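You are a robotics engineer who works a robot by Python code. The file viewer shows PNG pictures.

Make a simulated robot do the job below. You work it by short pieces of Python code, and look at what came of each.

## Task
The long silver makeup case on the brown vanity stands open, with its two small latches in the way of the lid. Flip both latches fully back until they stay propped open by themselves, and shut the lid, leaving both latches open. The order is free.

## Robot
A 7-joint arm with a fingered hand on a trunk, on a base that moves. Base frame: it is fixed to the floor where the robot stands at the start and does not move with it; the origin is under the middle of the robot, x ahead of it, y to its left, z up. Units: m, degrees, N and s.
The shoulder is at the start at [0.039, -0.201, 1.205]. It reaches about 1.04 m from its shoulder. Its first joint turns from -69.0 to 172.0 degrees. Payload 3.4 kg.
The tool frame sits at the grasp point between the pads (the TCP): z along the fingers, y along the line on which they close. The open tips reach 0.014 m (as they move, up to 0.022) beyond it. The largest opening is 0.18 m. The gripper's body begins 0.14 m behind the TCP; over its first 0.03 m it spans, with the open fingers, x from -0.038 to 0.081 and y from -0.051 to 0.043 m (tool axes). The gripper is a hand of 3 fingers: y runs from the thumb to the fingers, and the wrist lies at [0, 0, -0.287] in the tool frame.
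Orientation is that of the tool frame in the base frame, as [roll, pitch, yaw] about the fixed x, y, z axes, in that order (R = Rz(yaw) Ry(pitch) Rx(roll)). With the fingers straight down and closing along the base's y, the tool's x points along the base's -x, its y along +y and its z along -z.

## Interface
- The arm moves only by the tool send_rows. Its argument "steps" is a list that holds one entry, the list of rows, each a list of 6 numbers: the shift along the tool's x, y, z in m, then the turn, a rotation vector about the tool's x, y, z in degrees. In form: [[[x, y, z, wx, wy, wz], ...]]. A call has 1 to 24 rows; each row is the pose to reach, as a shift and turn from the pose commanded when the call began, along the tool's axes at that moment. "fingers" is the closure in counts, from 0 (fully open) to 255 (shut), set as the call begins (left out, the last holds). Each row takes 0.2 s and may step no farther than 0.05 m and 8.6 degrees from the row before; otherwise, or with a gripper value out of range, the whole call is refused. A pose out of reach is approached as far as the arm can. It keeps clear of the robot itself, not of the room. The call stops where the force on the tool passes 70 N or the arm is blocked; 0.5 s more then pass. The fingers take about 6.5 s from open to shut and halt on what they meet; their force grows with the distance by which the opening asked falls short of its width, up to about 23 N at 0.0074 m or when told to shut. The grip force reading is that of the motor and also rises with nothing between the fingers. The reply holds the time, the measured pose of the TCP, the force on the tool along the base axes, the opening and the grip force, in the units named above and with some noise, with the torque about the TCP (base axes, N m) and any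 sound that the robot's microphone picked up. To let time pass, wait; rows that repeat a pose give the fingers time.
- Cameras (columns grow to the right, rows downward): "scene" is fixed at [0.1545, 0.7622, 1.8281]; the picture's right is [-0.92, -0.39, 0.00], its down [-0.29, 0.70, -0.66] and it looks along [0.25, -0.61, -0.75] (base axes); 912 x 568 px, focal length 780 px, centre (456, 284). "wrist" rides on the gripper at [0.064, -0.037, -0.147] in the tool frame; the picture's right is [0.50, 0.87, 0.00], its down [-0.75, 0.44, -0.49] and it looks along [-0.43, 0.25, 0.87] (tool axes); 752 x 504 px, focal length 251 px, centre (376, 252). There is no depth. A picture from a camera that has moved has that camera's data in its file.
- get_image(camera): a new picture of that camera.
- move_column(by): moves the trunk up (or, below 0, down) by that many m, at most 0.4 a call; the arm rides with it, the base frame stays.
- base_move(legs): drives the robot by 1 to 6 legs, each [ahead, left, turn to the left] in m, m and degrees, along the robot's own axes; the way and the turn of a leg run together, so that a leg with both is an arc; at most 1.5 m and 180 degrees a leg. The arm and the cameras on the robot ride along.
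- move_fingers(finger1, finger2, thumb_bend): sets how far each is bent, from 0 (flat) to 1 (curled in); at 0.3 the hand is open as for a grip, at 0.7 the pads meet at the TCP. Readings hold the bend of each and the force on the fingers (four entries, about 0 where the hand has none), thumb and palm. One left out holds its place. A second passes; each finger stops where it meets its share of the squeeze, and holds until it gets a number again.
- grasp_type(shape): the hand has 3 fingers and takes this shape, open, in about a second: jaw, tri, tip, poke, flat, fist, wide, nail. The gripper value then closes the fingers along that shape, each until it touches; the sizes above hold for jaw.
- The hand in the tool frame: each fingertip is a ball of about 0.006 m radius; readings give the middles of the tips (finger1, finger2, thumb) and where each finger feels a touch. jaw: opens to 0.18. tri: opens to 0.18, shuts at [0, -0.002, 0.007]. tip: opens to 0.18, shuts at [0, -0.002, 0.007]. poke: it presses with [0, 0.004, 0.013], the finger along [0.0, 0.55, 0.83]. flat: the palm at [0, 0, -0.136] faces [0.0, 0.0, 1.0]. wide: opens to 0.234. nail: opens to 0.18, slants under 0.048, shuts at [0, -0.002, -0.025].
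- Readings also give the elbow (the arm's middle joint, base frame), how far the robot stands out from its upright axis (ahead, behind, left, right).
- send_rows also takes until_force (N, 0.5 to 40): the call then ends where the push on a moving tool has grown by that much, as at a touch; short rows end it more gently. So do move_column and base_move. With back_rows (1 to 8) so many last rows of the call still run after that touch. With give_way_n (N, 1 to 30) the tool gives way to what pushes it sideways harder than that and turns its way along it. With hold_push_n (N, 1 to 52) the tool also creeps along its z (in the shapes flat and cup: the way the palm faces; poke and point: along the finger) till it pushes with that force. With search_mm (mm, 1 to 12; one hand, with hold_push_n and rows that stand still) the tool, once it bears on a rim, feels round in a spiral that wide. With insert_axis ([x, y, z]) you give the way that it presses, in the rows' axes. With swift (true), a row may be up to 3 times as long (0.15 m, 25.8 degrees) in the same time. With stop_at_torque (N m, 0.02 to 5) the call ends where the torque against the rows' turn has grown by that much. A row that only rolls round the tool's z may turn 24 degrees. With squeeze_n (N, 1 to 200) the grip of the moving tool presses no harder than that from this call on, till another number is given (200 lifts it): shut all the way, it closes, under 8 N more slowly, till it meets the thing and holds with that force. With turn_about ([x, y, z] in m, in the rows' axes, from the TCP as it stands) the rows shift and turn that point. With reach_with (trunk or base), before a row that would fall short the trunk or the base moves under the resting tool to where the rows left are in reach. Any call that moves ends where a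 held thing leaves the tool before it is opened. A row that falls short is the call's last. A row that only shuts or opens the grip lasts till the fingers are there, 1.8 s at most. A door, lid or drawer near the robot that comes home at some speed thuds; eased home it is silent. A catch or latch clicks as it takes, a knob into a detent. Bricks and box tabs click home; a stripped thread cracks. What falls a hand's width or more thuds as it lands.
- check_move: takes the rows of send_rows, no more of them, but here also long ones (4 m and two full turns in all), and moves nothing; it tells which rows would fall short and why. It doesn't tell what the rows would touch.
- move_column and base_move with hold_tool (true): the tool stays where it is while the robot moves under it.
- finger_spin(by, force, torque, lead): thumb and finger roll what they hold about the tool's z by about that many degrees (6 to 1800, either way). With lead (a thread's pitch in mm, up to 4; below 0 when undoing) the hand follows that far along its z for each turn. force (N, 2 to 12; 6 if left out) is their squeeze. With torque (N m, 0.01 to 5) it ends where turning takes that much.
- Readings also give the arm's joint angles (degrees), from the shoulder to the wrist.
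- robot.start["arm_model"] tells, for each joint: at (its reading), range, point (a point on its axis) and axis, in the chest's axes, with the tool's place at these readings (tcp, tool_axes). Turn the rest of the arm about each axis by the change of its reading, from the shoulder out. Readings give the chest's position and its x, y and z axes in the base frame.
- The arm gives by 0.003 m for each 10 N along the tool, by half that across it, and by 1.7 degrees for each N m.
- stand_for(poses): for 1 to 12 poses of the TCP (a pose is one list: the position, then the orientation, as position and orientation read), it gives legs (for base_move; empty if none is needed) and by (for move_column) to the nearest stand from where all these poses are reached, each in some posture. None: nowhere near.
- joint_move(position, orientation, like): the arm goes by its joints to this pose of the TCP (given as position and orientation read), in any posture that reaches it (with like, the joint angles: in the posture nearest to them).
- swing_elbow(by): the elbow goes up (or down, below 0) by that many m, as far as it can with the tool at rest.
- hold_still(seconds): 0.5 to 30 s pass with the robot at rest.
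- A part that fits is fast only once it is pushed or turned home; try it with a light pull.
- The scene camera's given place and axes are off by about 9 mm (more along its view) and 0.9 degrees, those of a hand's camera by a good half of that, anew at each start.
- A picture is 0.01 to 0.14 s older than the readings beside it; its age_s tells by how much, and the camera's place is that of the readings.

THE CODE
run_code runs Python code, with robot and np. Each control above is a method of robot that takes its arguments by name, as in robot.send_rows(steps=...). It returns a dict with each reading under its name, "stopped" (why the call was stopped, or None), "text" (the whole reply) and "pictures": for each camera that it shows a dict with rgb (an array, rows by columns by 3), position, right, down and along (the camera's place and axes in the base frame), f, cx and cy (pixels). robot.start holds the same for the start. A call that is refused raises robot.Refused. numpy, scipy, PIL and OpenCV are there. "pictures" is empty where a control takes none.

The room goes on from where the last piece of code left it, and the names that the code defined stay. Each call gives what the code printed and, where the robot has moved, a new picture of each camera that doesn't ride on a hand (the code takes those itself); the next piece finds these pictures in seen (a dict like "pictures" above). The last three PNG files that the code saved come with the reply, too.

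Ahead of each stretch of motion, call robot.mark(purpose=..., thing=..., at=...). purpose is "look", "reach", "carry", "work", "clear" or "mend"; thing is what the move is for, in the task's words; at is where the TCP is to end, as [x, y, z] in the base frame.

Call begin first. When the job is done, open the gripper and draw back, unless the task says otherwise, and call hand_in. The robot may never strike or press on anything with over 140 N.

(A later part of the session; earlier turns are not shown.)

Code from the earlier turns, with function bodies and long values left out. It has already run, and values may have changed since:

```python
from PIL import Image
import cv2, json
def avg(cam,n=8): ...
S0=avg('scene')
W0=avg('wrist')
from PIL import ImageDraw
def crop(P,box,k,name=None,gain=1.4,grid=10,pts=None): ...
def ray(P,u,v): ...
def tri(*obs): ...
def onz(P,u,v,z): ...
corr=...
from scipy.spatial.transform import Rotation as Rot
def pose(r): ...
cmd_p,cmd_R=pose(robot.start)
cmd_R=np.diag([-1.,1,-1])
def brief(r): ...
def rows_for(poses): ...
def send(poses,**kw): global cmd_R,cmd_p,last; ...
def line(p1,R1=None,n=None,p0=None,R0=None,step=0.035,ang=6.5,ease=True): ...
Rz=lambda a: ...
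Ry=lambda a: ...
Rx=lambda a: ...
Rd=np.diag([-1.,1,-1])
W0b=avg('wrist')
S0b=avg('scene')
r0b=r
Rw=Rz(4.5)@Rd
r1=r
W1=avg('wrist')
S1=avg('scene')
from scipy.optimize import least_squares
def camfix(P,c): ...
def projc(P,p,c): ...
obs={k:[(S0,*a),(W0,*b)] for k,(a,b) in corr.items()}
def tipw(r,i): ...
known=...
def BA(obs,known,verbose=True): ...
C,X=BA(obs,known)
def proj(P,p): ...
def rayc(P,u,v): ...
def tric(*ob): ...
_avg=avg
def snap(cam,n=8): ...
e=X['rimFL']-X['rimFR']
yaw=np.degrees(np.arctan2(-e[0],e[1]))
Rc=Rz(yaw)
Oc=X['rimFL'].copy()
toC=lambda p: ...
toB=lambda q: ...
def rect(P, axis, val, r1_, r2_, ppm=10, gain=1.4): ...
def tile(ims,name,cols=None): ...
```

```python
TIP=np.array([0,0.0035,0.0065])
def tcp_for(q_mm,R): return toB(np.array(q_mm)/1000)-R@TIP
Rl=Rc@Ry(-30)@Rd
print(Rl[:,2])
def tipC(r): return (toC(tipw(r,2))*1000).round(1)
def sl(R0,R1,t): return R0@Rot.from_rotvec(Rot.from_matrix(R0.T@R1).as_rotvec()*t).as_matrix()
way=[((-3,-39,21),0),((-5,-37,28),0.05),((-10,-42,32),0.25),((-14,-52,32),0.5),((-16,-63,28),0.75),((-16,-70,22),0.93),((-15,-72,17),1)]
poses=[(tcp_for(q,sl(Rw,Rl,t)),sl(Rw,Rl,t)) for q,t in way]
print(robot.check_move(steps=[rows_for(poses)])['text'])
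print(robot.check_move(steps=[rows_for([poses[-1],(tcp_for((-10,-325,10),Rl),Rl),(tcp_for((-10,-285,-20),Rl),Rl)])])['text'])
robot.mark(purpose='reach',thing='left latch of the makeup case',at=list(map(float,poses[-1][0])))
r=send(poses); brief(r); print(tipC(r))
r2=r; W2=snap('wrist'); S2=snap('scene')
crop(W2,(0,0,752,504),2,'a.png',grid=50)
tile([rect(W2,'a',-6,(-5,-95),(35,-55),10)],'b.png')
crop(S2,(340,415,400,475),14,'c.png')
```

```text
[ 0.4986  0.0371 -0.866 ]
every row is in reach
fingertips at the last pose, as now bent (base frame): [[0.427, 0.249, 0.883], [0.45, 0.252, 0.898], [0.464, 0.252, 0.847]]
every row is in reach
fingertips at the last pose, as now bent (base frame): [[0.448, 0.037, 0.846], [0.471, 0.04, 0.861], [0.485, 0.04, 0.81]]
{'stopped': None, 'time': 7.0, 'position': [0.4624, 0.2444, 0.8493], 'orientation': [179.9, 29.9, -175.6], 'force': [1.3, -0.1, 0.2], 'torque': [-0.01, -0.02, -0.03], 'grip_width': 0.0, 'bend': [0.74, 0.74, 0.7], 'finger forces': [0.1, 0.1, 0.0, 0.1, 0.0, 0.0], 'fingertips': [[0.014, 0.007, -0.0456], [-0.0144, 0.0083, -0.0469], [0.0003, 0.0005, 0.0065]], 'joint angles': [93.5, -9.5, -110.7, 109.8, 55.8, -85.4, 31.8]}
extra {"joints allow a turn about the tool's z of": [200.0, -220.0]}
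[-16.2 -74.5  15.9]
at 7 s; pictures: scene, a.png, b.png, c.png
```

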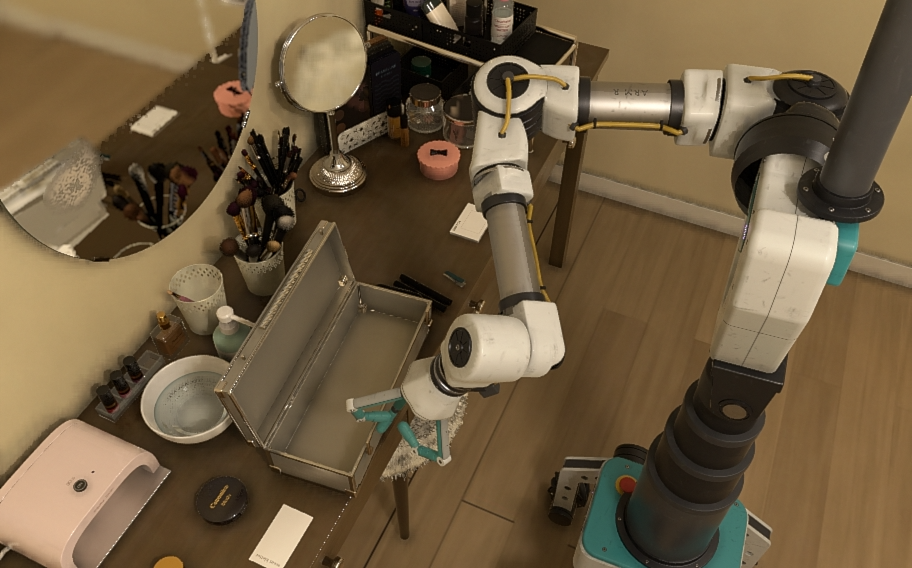

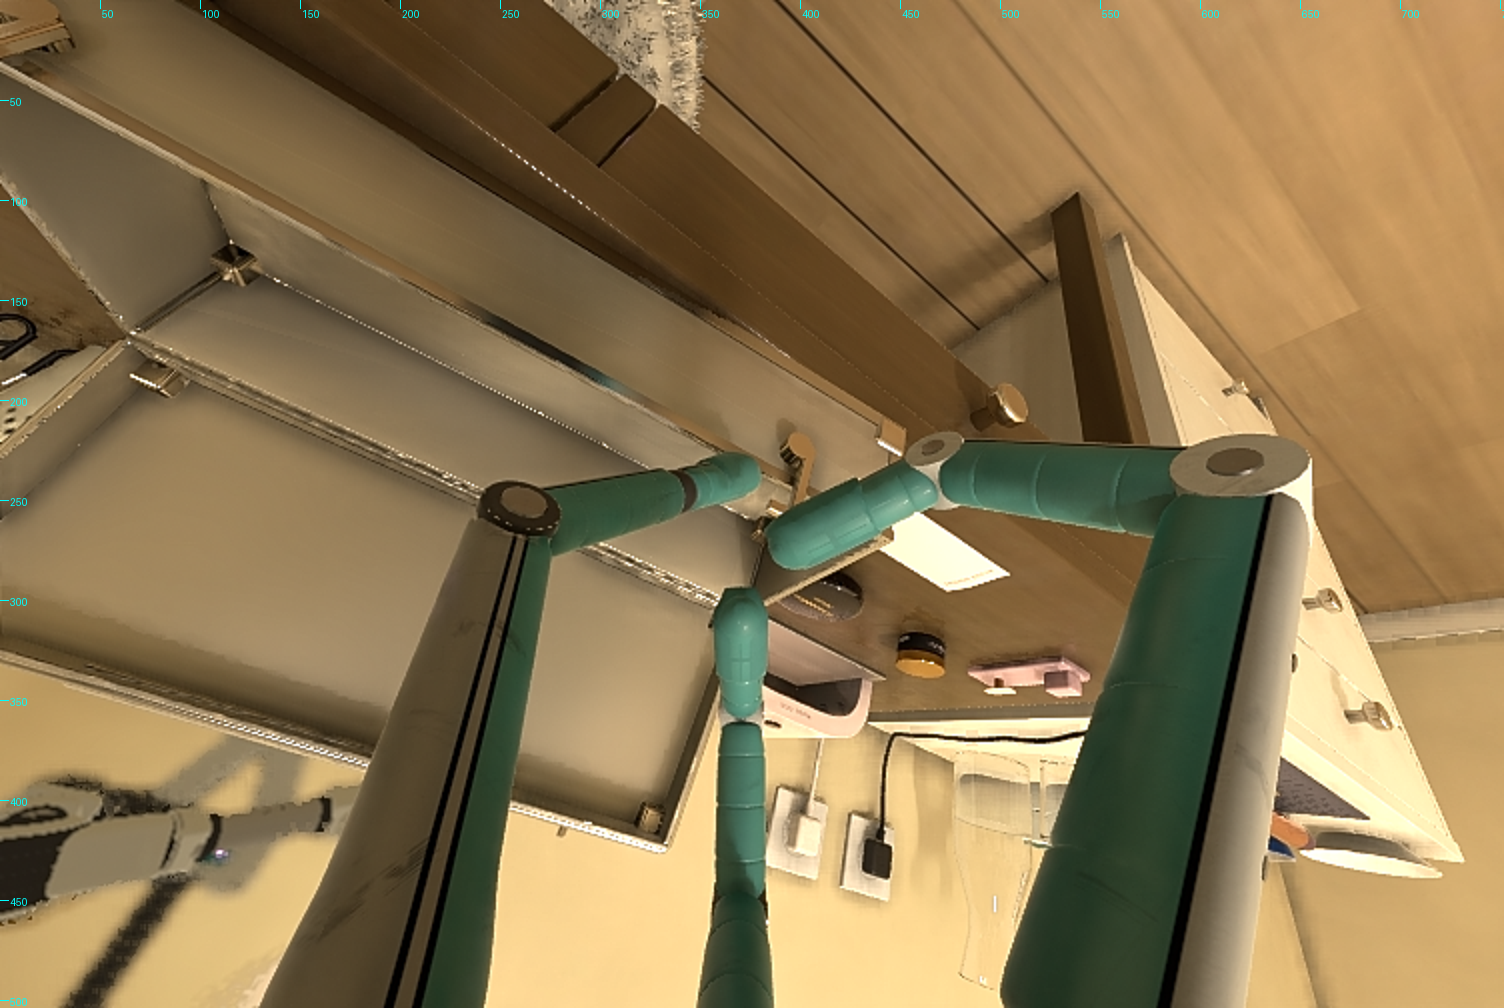

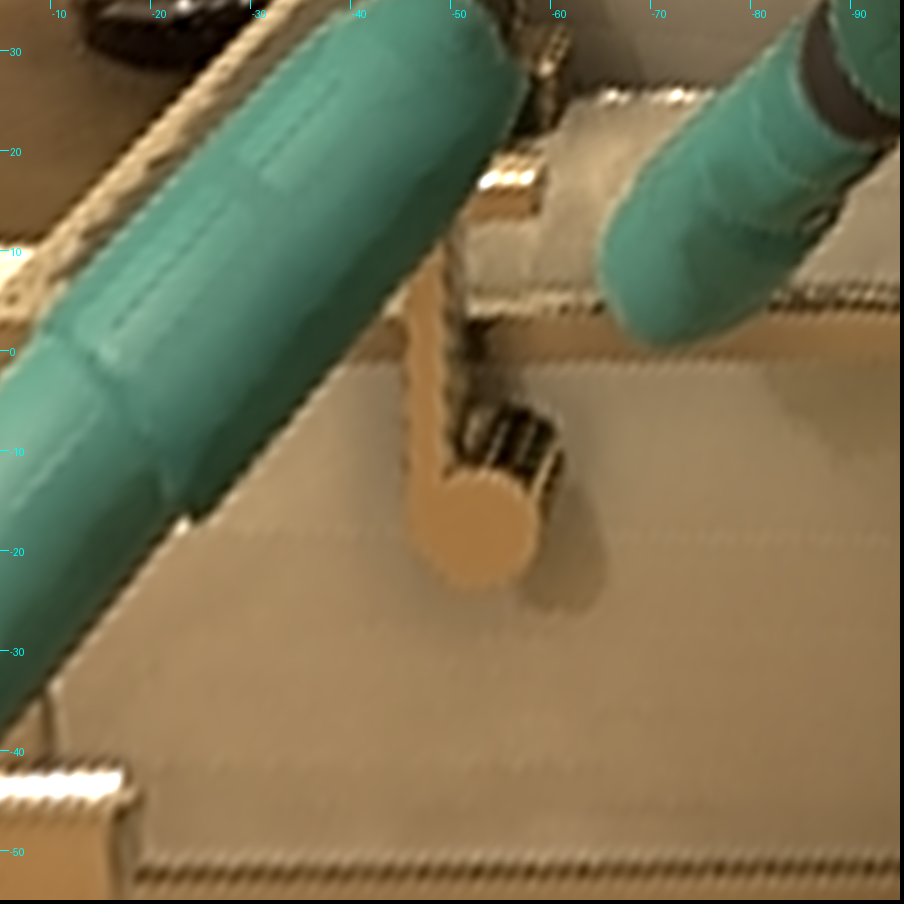

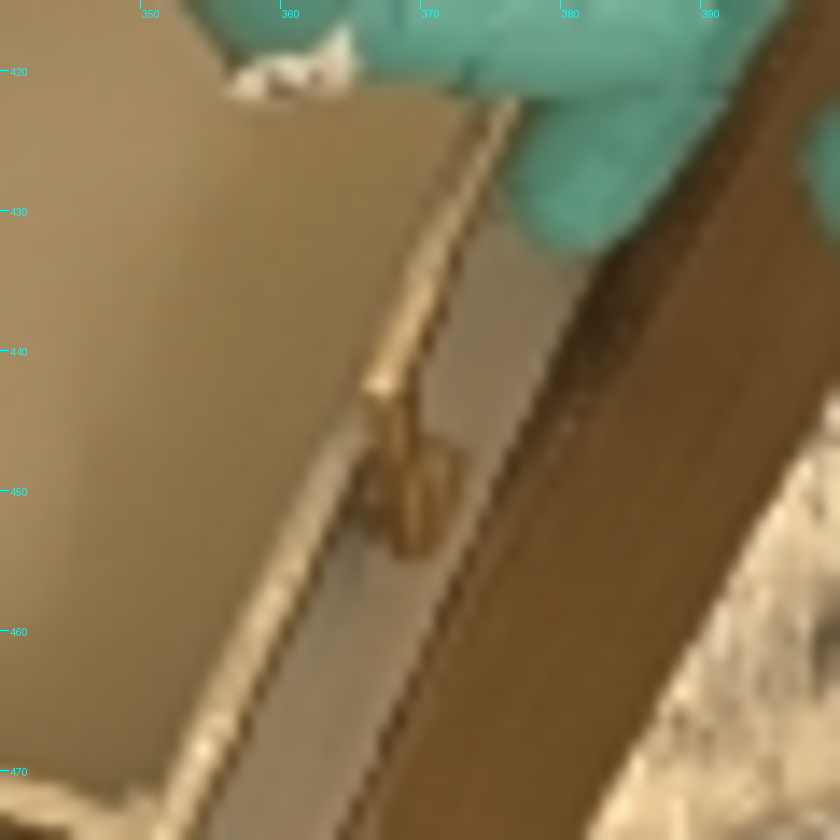

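```python
crop(W2,(345,195,465,310),9,'a.png')
crop(W2,(420,250,560,360),8,'b.png')
tile([crop(W2,(0,0,140,210),5),crop(W2,(250,290,390,440),6)],'c.png')
```

```text
at 7 s; pictures: a.png, b.png, c.png
```

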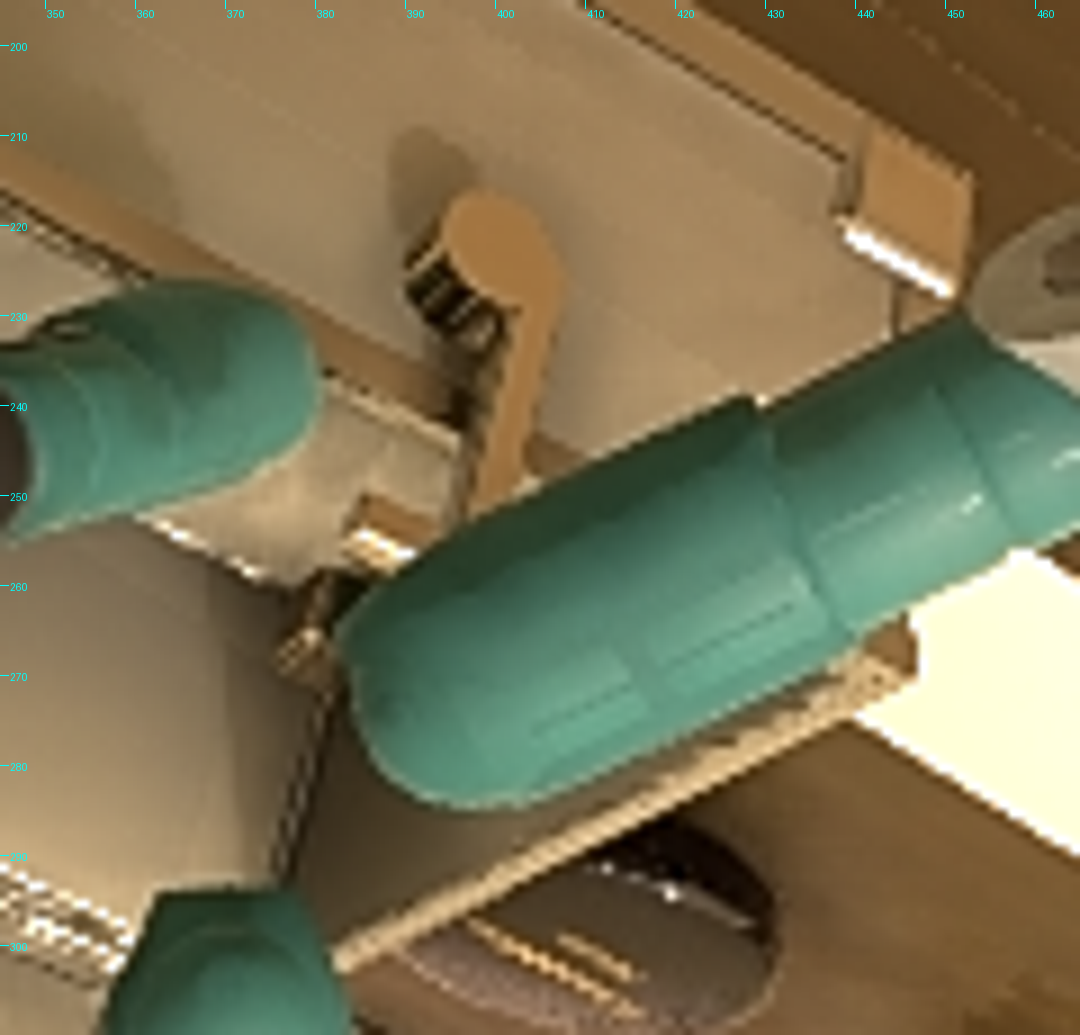

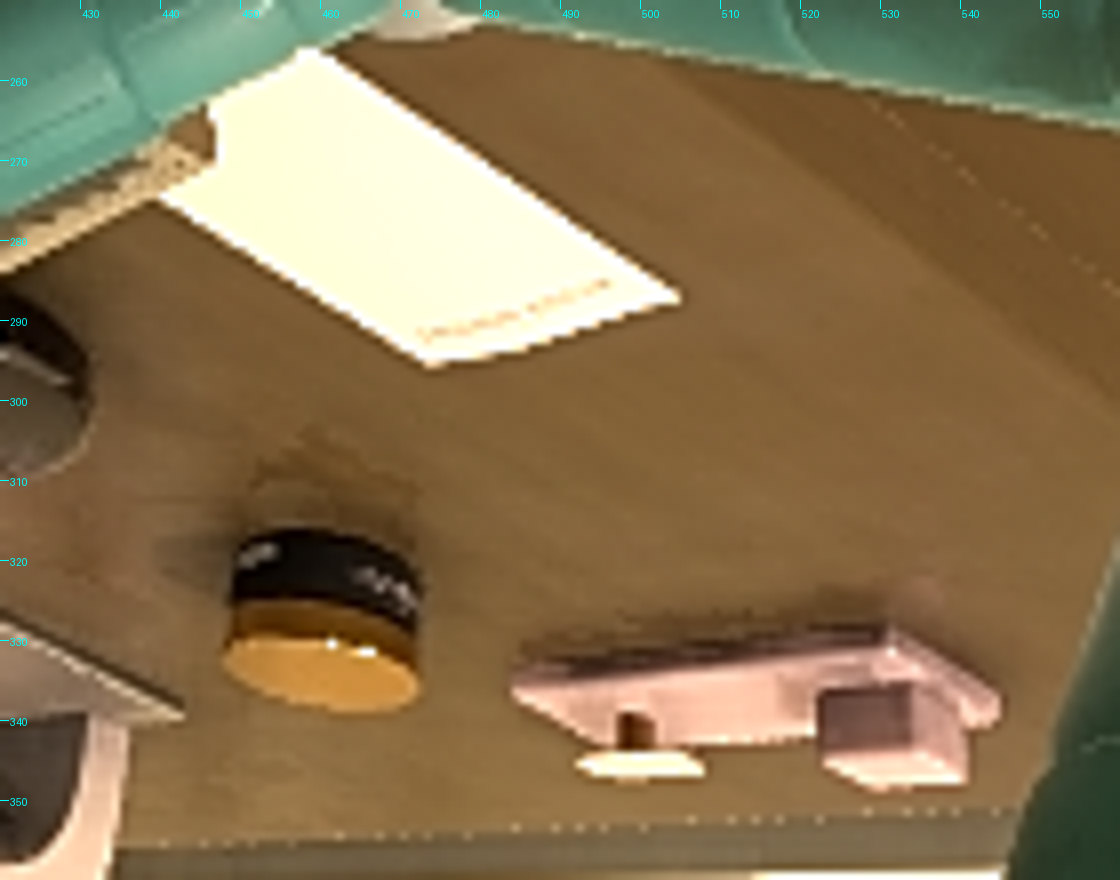

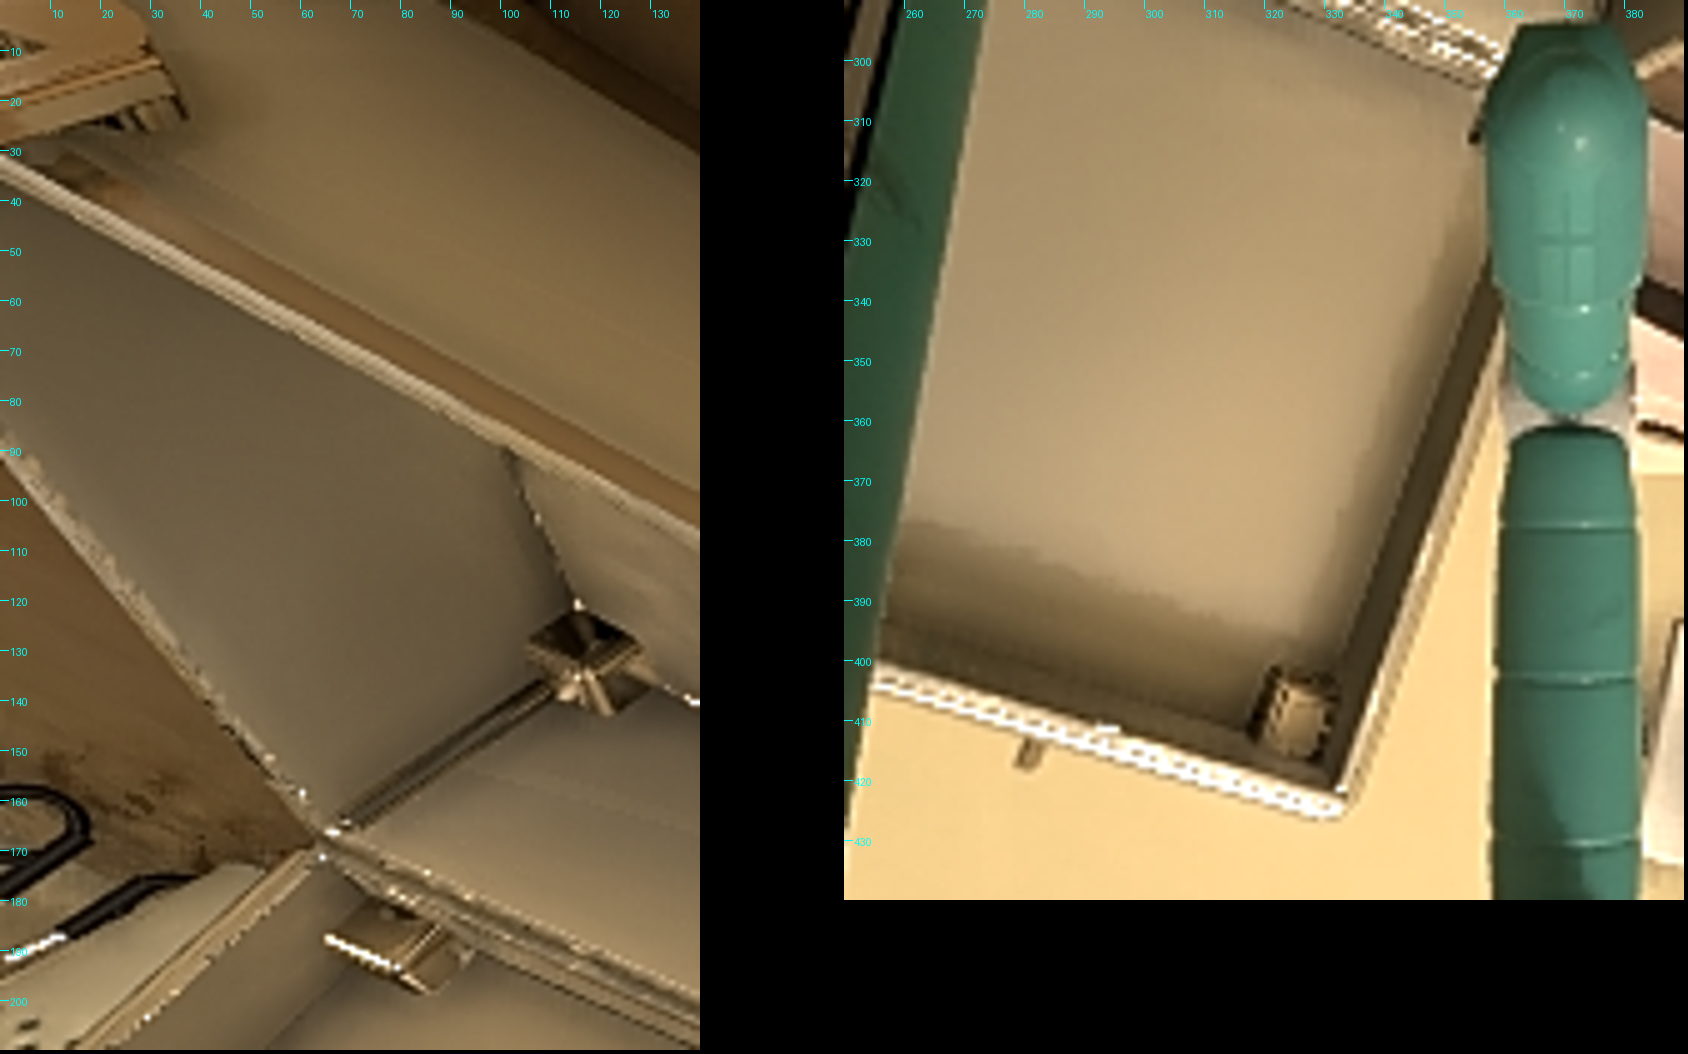

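```python
obs['rimFL'].append((W2,443.5,270.3)); obs['card2'].append((W2,458.5,255.5)); obs['card3'].append((W2,473.5,295.8)); obs['card4'].append((W2,505.5,287.2))
obs['yellow'].append((W2,460.2,334.2)); obs['pinkA'].append((W2,483.8,336)); obs['lamp2'].append((W2,443.3,339.5))
obs['rimBR'].append((W2,63.5,168)); obs['lidFL'].append((W2,333,424)); obs['botFL'].append((W2,453,214.5))
obs['hubL']=[(W1,365.8,209.2),(W2,400.3,222.7),(W0,339.6,249.6),(S0,371.2,451)]
obs['hookTipL']=[(W2,384,253.5),(W0,335.5,257),(S0,369.4,440.4)]
obs['pinL']=[(W2,279.7,418),(S0,242.2,355.8)]
obs['footL']=[(W2,441.8,208.5),(W1,398.8,216.8),(W0,356.3,248)]
known2=[k for k in known if k[0] is not W0b]+[(W2,tipw(r2,2),371.3,236.8,1.0),(W2,tipw(r2,1),370.6,309.3,1.2),(S2,tipw(r2,2),381,428.6,0.7)]
C,X=BA(obs,known2)
e=X['rimFL']-X['rimFR']; yaw=np.degrees(np.arctan2(-e[0],e[1])); print(yaw)
Rc=Rz(yaw); Oc=X['rimFL'].copy()
for n in('rimFR','rimBL','rimBR','lidFL','lidFR','lidFLtop','latchLtop','latchRtop','botFL','hubL','hookTipL','pinL','footL'): print(n,toC(X[n])*1000)
print(tipC(r1),tipC(r2))
for a_ in (-7,-10):
    tile([rect(W0,'a',a_,(-25,-75),(25,-30),8),rect(W1,'a',a_,(-25,-75),(25,-30),8),rect(W2,'a',a_,(-25,-75),(25,-30),8),rect(W0b,'a',a_,(-280,-330),(25,-30),8)],'a%d.png'%a_)
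```

```text
{'s': array([-0.0014, -0.0104,  0.0056,  0.0024,  0.0199, -0.0004,  0.0038, -0.0547]), 'w': array([ 0.    , -0.0019, -0.0027, -0.0012,  0.0073, -0.0072, -0.0031, -0.0018])} 29.264026230415087
rimFL [0.4766 0.3197 0.8272] [[-0.2, -0.3], [-0.5, -0.1], [0.3, 0.1]]
rimBL [0.6116 0.3294 0.8273] [[-0.1, 0.1], [0.1, -0.6], [-0.1, 0.2]]
lidFL [0.637  0.3314 0.9589] [[-0.2, 0.4], [0.2, -0.6], [-0.6, 0.3]]
lidFLtop [0.659  0.3358 0.9566] [[0.1, 0.4], [-0.6, 0.3]]
rimBR [ 0.6351 -0.0062  0.828 ] [[0.8, -0.3], [-0.5, 0.2], [0.4, -0.1]]
card1 [0.5682 0.3704 0.7608] [[0.1, -0.1], [-0.2, -0.0], [0.2, 0.1]]
card2 [0.5174 0.3733 0.7617] [[-0.1, 0.2], [-0.0, 0.1], [0.3, 0.1], [-0.3, -0.6]]
card3 [0.5719 0.4624 0.7605] [[-0.0, -0.1], [0.2, -0.1], [-0.0, 0.1], [0.1, -0.0]]
blush [0.6505 0.4036 0.774 ] [[0.4, 0.9], [-0.5, 0.2], [-0.3, 0.3]]
latchLtop [0.4747 0.269  0.8414] [[-0.3, -0.4], [0.5, -0.5]]
botFL [0.4754 0.3213 0.761 ] [[0.3, 0.3], [-0.1, -0.0], [-0.2, 0.1]]
inBR [0.6222 0.0019 0.7699] [[-0.0, 0.0], [0.2, -1.1], [-0.1, 0.2]]
button [0.8122 0.4861 0.8378] [[-0.1, -0.2], [0.3, -0.2]]
pad1 [ 0.5535 -0.2346  0.7679] [[0.3, 0.3], [-0.2, 0.4]]
pad2 [ 0.5505 -0.324   0.7678] [[0.1, 0.1], [-0.1, 0.1]]
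pad3 [ 0.4924 -0.3214  0.768 ] [[-0.2, -0.0], [0.0, -0.2]]
pad4 [ 0.4943 -0.2316  0.7679] [[-0.1, 0.9], [-0.5, 0.1]]
card4 [0.5211 0.4637 0.7607] [[0.1, -0.1], [-0.1, -0.1], [0.0, 0.2]]
yellow [0.6538 0.5241 0.7854] [[0.2, -0.1], [0.3, 0.1], [-0.4, -0.1]]
pinkA [0.6557 0.5869 0.7656] [[0.2, -0.2], [-0.1, -0.0], [-0.1, 0.1]]
pinkB [0.5688 0.5942 0.7609] [[-0.0, 0.1], [0.0, -0.1]]
lamp1 [0.7464 0.3925 0.7683] [[1.2, 0.8], [-1.7, 0.0], [0.3, 0.5]]
lamp2 [0.757  0.582  0.7645] [[0.5, -0.1], [-0.2, -0.1], [-0.1, 0.3]]
floorT [ 0.3114 -0.0717  0.0003] [[0.2, 0.1], [-0.3, 0.6], [1.0, -0.1]]
floorT2 [ 0.448  -0.0764  0.0001] [[-0.5, 0.0], [0.1, -0.9], [-0.8, 0.3]]
rimFR [ 0.4985 -0.0158  0.8274] [[0.2, -0.3], [0.2, 0.2]]
lidFR [ 0.6599 -0.0057  0.9592] [[-0.1, -0.3], [0.2, -0.3]]
latchRtop [0.4923 0.0141 0.8417] [[-0.1, -0.3], [0.3, -0.2]]
hubL [0.4728 0.2664 0.8109] [[-0.1, 0.3], [0.2, -0.3], [0.2, 0.1], [0.2, -0.5]]
hookTipL [0.4761 0.262  0.843 ] [[0.6, -0.2], [-0.2, 0.4], [-0.2, -4.4]]
pinL [0.6501 0.2781 0.9668] [[0.2, -0.0], [0.0, -0.3]]
footL [0.475  0.3064 0.7638] [[-0.2, 0.0], [-0.0, -0.1], [0.7, 0.2]]
[[0.1, -0.4], [1.8, -0.4], [0.2, -0.0], [-0.2, 0.5], [-0.5, -0.4], [-1.4, 0.0], [-0.8, -0.8], [-1.4, 1.5], [-1.3, -0.8], [1.7, 0.6], [1.6, -0.1], [0.2, -0.5], [0.1, 0.3]]
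3.724922567615638
rimFR [   0.     -336.1762    0.2734]
rimBL [135.2899   0.95     0.1035]
rimBR [ 136.9456 -335.528     0.8289]
lidFL [160.7851   1.2829 131.7388]
lidFR [ 161.7979 -336.6358  131.9911]
lidFLtop [183.0681   4.2131 129.4509]
latchLtop [ -5.2169 -50.4723  14.1824]
latchRtop [  -4.1783 -305.9555   14.5731]
botFL [ -1.111    1.7327 -66.1738]
hubL [ -7.2423 -52.8883 -16.2386]
hookTipL [ -4.2937 -57.5784  15.8323]
pinL [170.4144 -52.7462 139.5816]
footL [ -2.4922 -13.1524 -63.3611]
[ -2.8 -37.6  20. ] [-16.1 -73.7  16.3]
at 7 s; pictures: a-7.png, a-10.png
```

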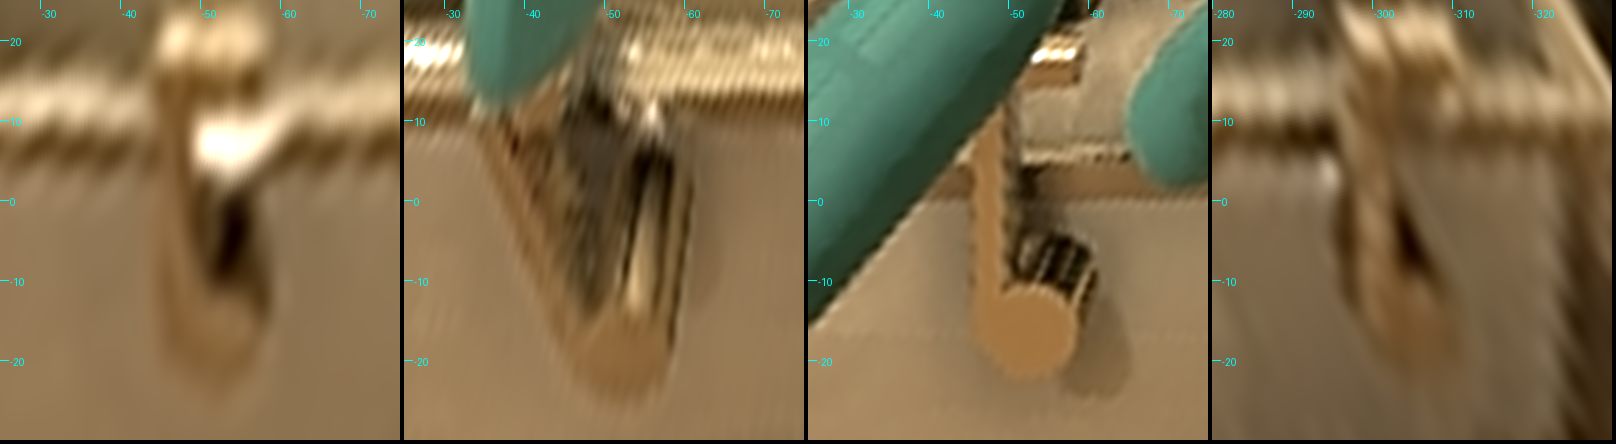

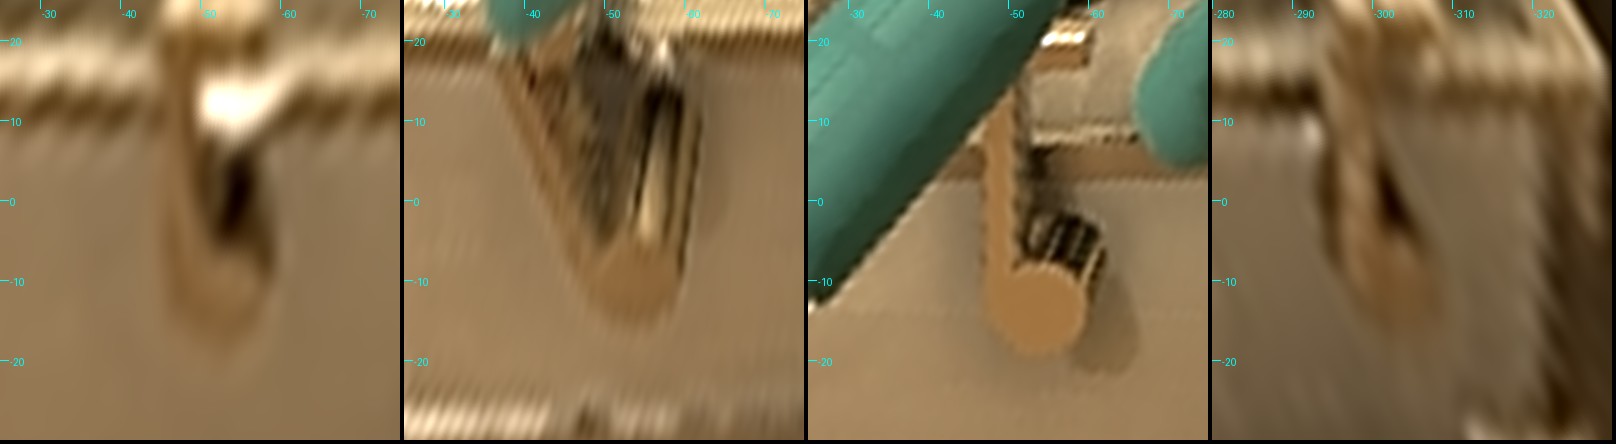

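```python
TIP=np.array([0,0.001,0.0065])
print('cmd tip',toC(cmd_p+cmd_R@TIP)*1000)
def arcpt(pb,phi,rad=21,a=-9.5,pz=-16): return (a,pb+rad*np.sin(np.radians(phi)),pz+rad*np.cos(np.radians(phi)))
pbL=-52.5
way=[(-13,-70,11),(-10.5,-66,6.5),(-9.5,-61,4.5)]+[arcpt(pbL,ph) for ph in np.arange(-12,80,7)]
poses=[(tcp_for(q,Rl),Rl) for q in way]
robot.mark(purpose='work',thing='left latch of the makeup case',at=list(map(float,poses[-1][0])))
r=send(poses,until_force=2.5); brief(r); print(tipC(r),way[-1]); print(r['text'][:300])
r3=r; W3=snap('wrist'); S3=snap('scene')
tile([rect(W3,'a',-7.5,(-5,-95),(35,-55),10)],'b.png')
crop(S3,(335,425,395,485),14,'c.png')
```

```text
cmd tip [-14.9026 -73.6471  17.4813]
{'stopped': "stopped in row 17: the force on the tool changed by as much as was asked; the commanded pose now lies on the row's line, as far along as the tool got", 'time': 11.2, 'position': [0.4641, 0.2867, 0.8269], 'orientation': [179.9, 29.8, -175.6], 'force': [-2.1, -0.2, 1.5], 'torque': [-0.04, 0.0, -0.03], 'grip_width': 0.0, 'bend': [0.74, 0.74, 0.7], 'finger forces': [0.0, 0.0, 0.0, 0.1, 2.4, 0.0], 'fingertips': [[0.014, 0.007, -0.0456], [-0.0144, 0.0083, -0.0469], [-0.0005, 0.0007, 0.0067]], 'joint angles': [90.5, -15.3, -111.9, 101.0, 55.3, -83.8, 30.1]}
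extra {'touch': [None, None, [0.0004, -0.0005, 0.0156]], "joints allow a turn about the tool's z of": [190.0, -210.0], 'stopped in row 17': "the force on the tool changed by as much as was asked; the commanded pose now lies on the row's line, as far along as the tool got"}
[-10.9 -31.4  -5.8] (-9.5, np.float64(-31.885829147599058), np.float64(-11.993011097092557))
time: 11.2
position: [0.4641, 0.2867, 0.8269]
orientation: [179.9, 29.8, -175.6]
force: [-2.1, -0.2, 1.5]
torque: [-0.04, 0.0, -0.03]
grip_width: 0.0
grasp_force: 0.1
shape: poke
bend: [0.74, 0.74, 0.7]
finger forces: [0.0, 0.0, 0.0, 0.1, 2.4, 0.0]
fingertips: [[0.014, 0.007, -0.0456], [-0.0144, 0.0
at 11 s; pictures: scene, b.png, c.png
```

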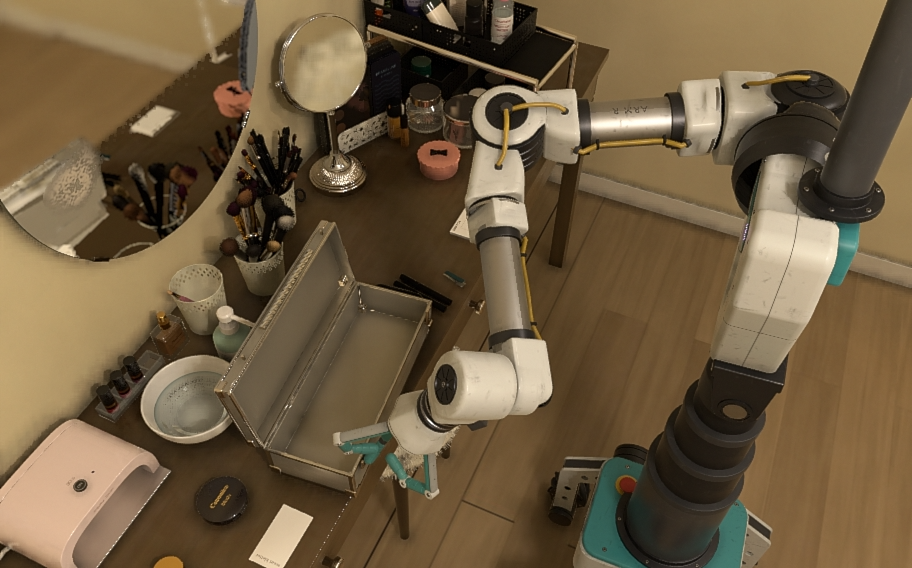

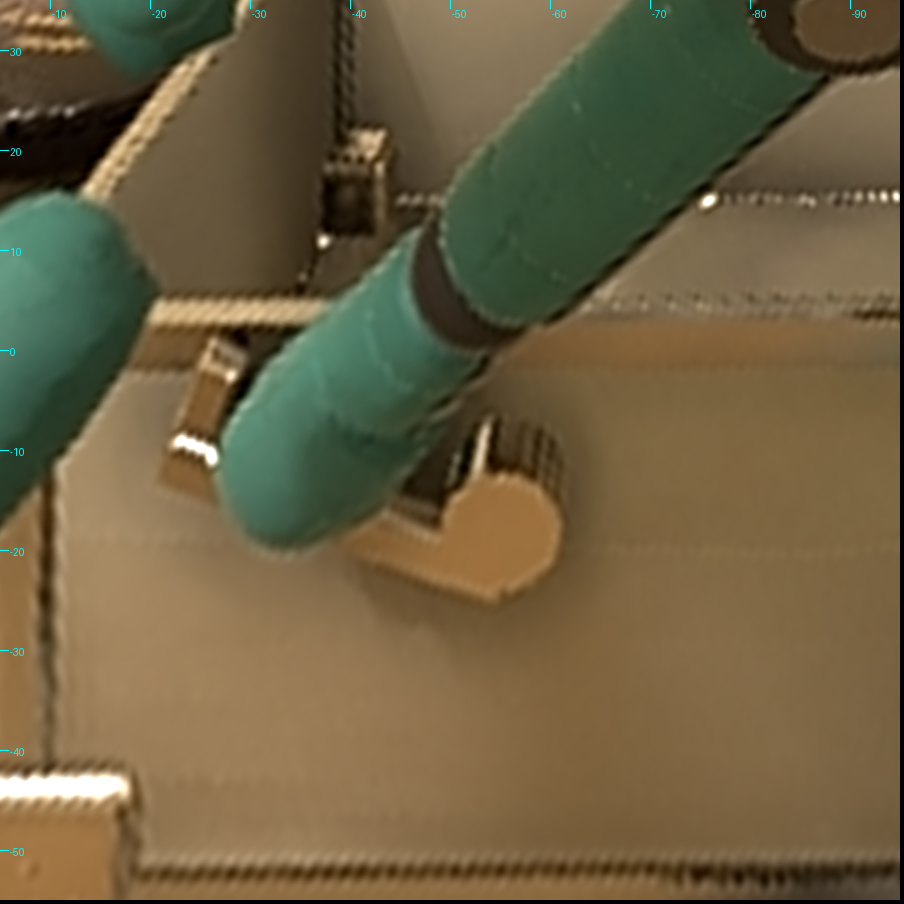

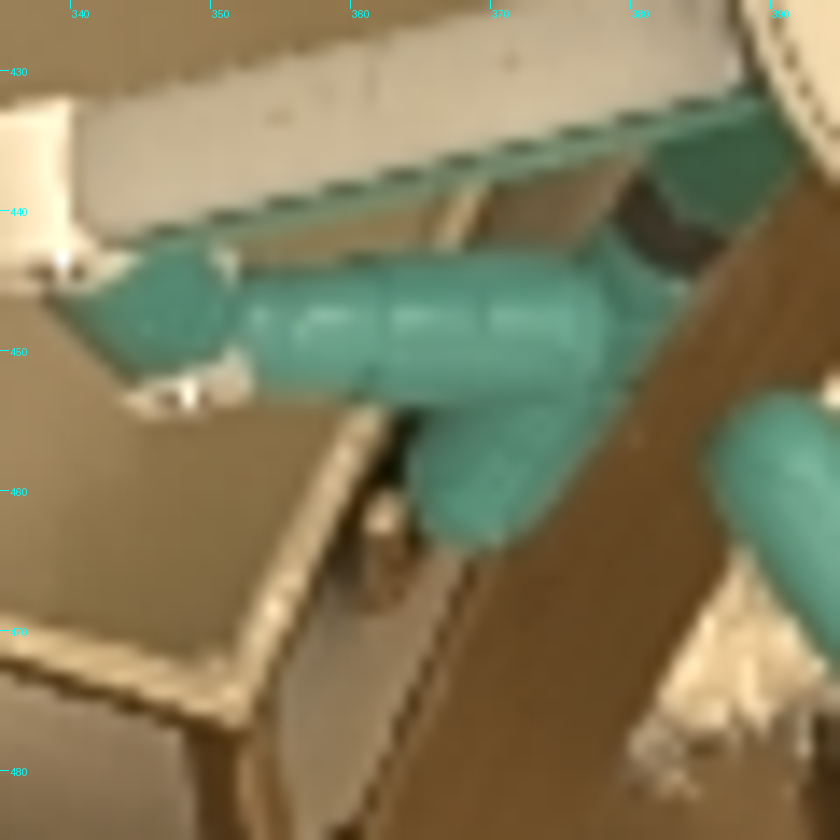

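```python
q0=toC(cmd_p+cmd_R@TIP)*1000; print(q0)
d=Rc@np.array([0.0,0.0005,-0.0015])
poses=[(cmd_p+d*0.5,cmd_R),(cmd_p+d,cmd_R)]
r=send(poses); brief(r); print(tipC(r))
r4=r; W4=snap('wrist'); S4=snap('scene')
tile([rect(W3,'a',-7.5,(-5,-70),(15,-55),10),rect(W4,'a',-7.5,(-5,-70),(15,-55),10)],'b.png')
```

```text
[-11.4154 -31.0588  -5.9115]
{'stopped': None, 'time': 11.6, 'position': [0.4644, 0.2868, 0.8266], 'orientation': [179.9, 29.9, -175.6], 'force': [-1.8, -0.6, 3.8], 'torque': [-0.04, -0.03, 0.02], 'grip_width': 0.0, 'bend': [0.74, 0.74, 0.7], 'finger forces': [0.0, 0.0, 0.0, 0.0, 3.1, 0.0], 'fingertips': [[0.014, 0.007, -0.0456], [-0.0144, 0.0083, -0.0469], [0.0002, 0.0, 0.0074]], 'joint angles': [90.4, -15.3, -111.9, 100.9, 55.2, -83.8, 30.1]}
extra {'touch': [None, None, [0.0002, -0.0004, 0.015]], "joints allow a turn about the tool's z of": [190.0, -210.0]}
[-10.8 -32.   -7.1]
at 12 s; pictures: scene, b.png
```

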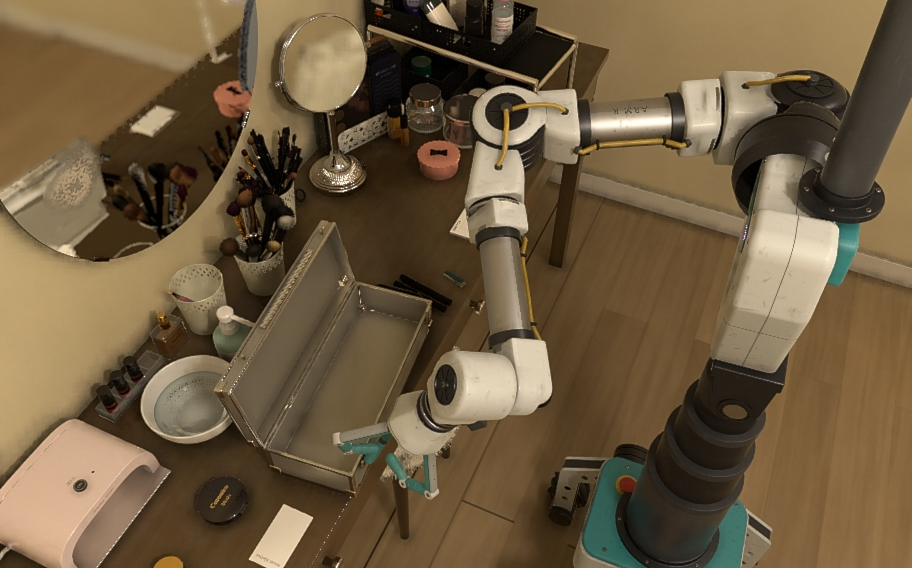

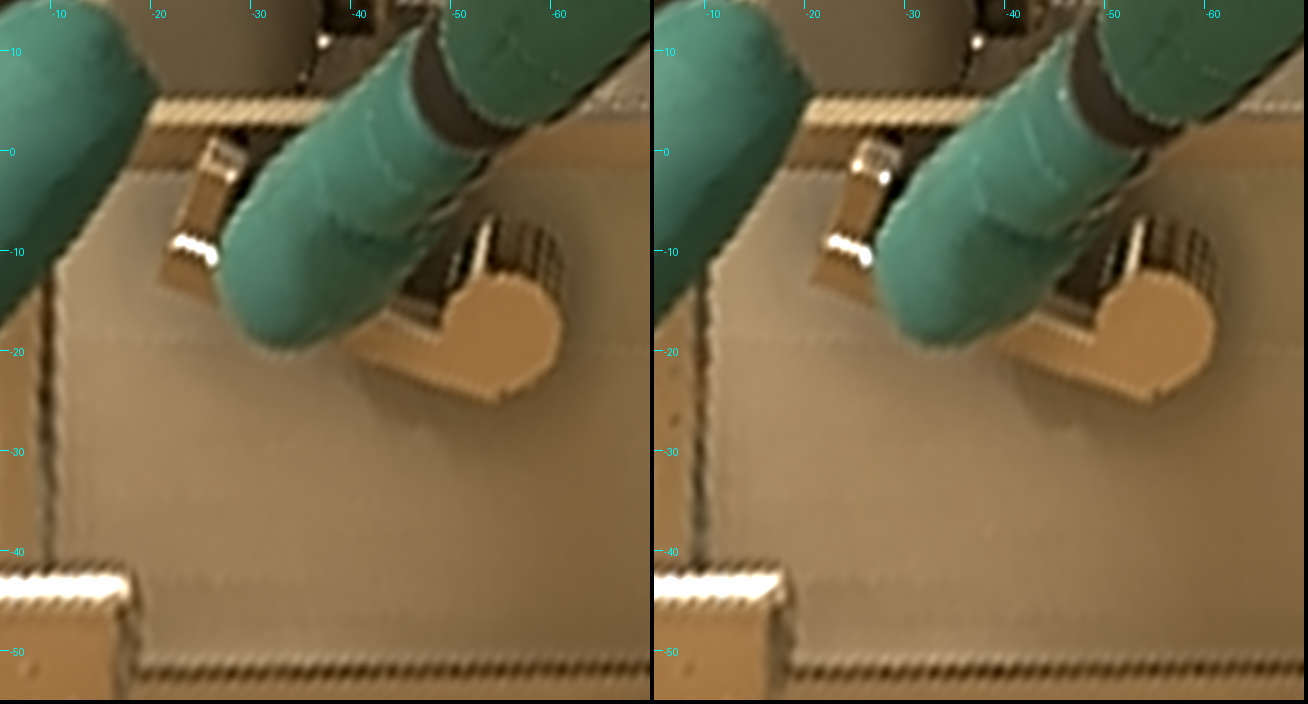

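```python
W4b=snap('wrist')
way=[(-13,-31.5,-4.5),(-17,-32.5,-1.5),(-23,-36,3),(-28,-48,10)]
poses=[(tcp_for(q,Rl),Rl) for q in way]
robot.mark(purpose='clear',thing='left latch of the makeup case',at=list(map(float,poses[-1][0])))
r=send(poses); brief(r); print(tipC(r))
r5=r; W5=snap('wrist'); S5=snap('scene')
tile([rect(W4b,'a',-7.5,(-5,-70),(25,-55),10),rect(W5,'a',-7.5,(-5,-70),(25,-55),10)],'b.png')
crop(S5,(335,425,395,485),14,'c.png')
```

```text
{'stopped': None, 'time': 12.9, 'position': [0.4503, 0.2666, 0.8415], 'orientation': [179.9, 30.3, -176.0], 'force': [-0.1, 0.3, 0.7], 'torque': [0.02, 0.01, 0.04], 'grip_width': 0.0, 'bend': [0.74, 0.74, 0.7], 'finger forces': [0.0, 0.0, 0.0, 0.0, 0.0, 0.0], 'fingertips': [[0.014, 0.007, -0.0456], [-0.0144, 0.0083, -0.0469], [0.0002, 0.0, 0.0074]], 'joint angles': [91.7, -13.3, -110.7, 106.7, 55.3, -86.9, 32.8]}
extra {"joints allow a turn about the tool's z of": [200.0, -210.0]}
[-26.1 -51.2   7.8]
at 13 s; pictures: scene, b.png, c.png
```

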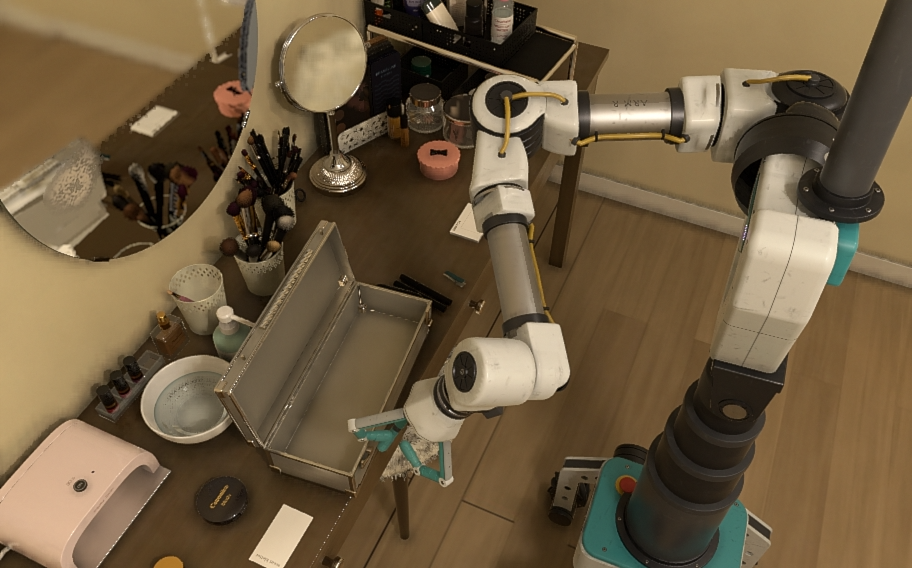

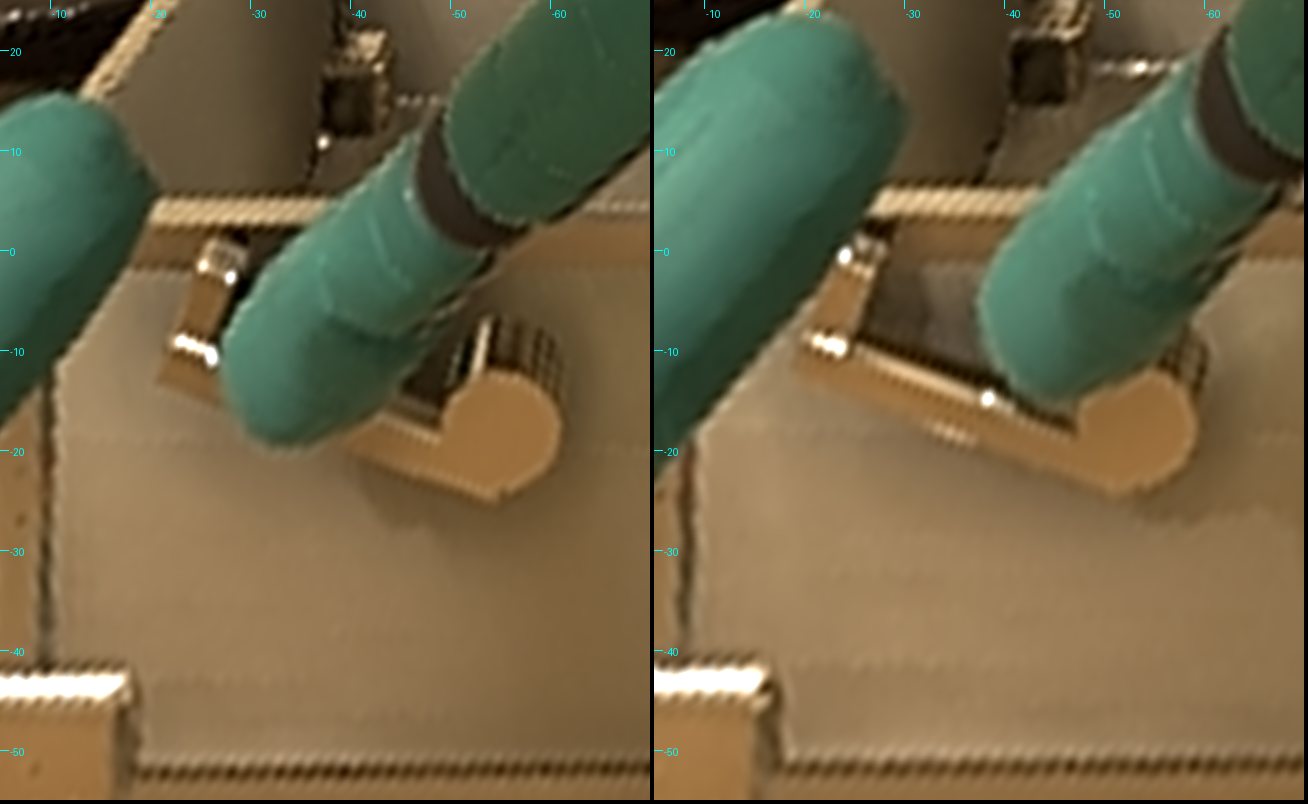

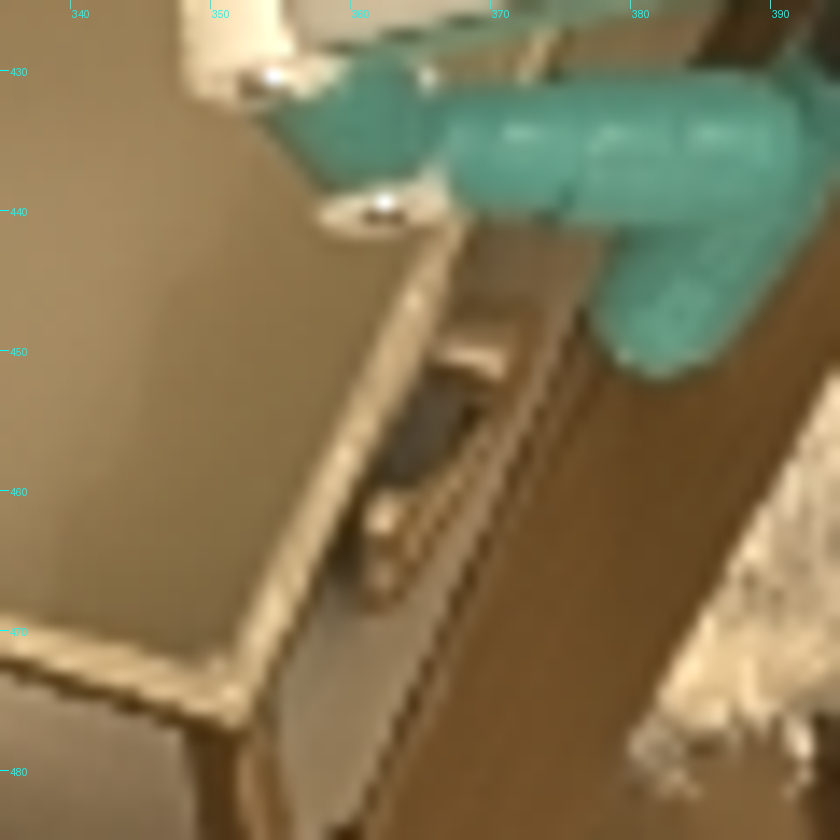

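```python
from scipy.interpolate import CubicSpline
def smooth(pts,n):
    pts=np.array(pts,float); s=np.r_[0,np.cumsum(np.linalg.norm(np.diff(pts[:,:3],axis=0),axis=1))]; s/=s[-1]
    from scipy.interpolate import PchipInterpolator
    f=PchipInterpolator(s,pts); t=np.arange(1,n+1)/n; t=0.15*t+0.85*(3*t*t-2*t**3)
    return f(t)
way=smooth([(-28,-48,10),(-34,-130,20),(-32,-280,24),(-25,-315,22),(-16,-327,17)],12)
poses=[(tcp_for(q,Rl),Rl) for q in way]
print(robot.check_move(steps=[rows_for(poses)])['text'])
robot.mark(purpose='reach',thing='right latch of the makeup case',at=list(map(float,poses[-1][0])))
r=send(poses); brief(r); print(tipC(r))
r6=r; W6=snap('wrist'); S6=snap('scene')
crop(W6,(0,0,752,504),2,'a.png',grid=50)
tile([rect(W6,'a',-7.5,(-260,-350),(35,-55),10)],'b.png')
crop(S6,(400,280,470,350),12,'c.png',pts=[tipw(r,2)])
```

```text
every row is in reach
fingertips at the last pose, as now bent (base frame): [[0.443, -0.006, 0.882], [0.467, -0.003, 0.897], [0.482, -0.01, 0.843]]
{'stopped': None, 'time': 15.7, 'position': [0.4774, -0.0088, 0.8505], 'orientation': [-180.0, 30.3, -175.9], 'force': [0.4, -0.2, -0.1], 'torque': [-0.04, -0.02, 0.02], 'grip_width': 0.0, 'bend': [0.74, 0.74, 0.7], 'finger forces': [0.0, 0.0, 0.1, 0.0, 0.0, 0.0], 'fingertips': [[0.014, 0.007, -0.0456], [-0.0144, 0.0083, -0.0469], [0.0002, 0.0, 0.0074]], 'joint angles': [97.8, 28.3, -122.0, 139.9, 39.9, -81.4, 28.3]}
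extra {"joints allow a turn about the tool's z of": [190.0, -220.0]}
[ -17.  -327.8   16.8]
at 16 s; pictures: scene, a.png, b.png, c.png
```

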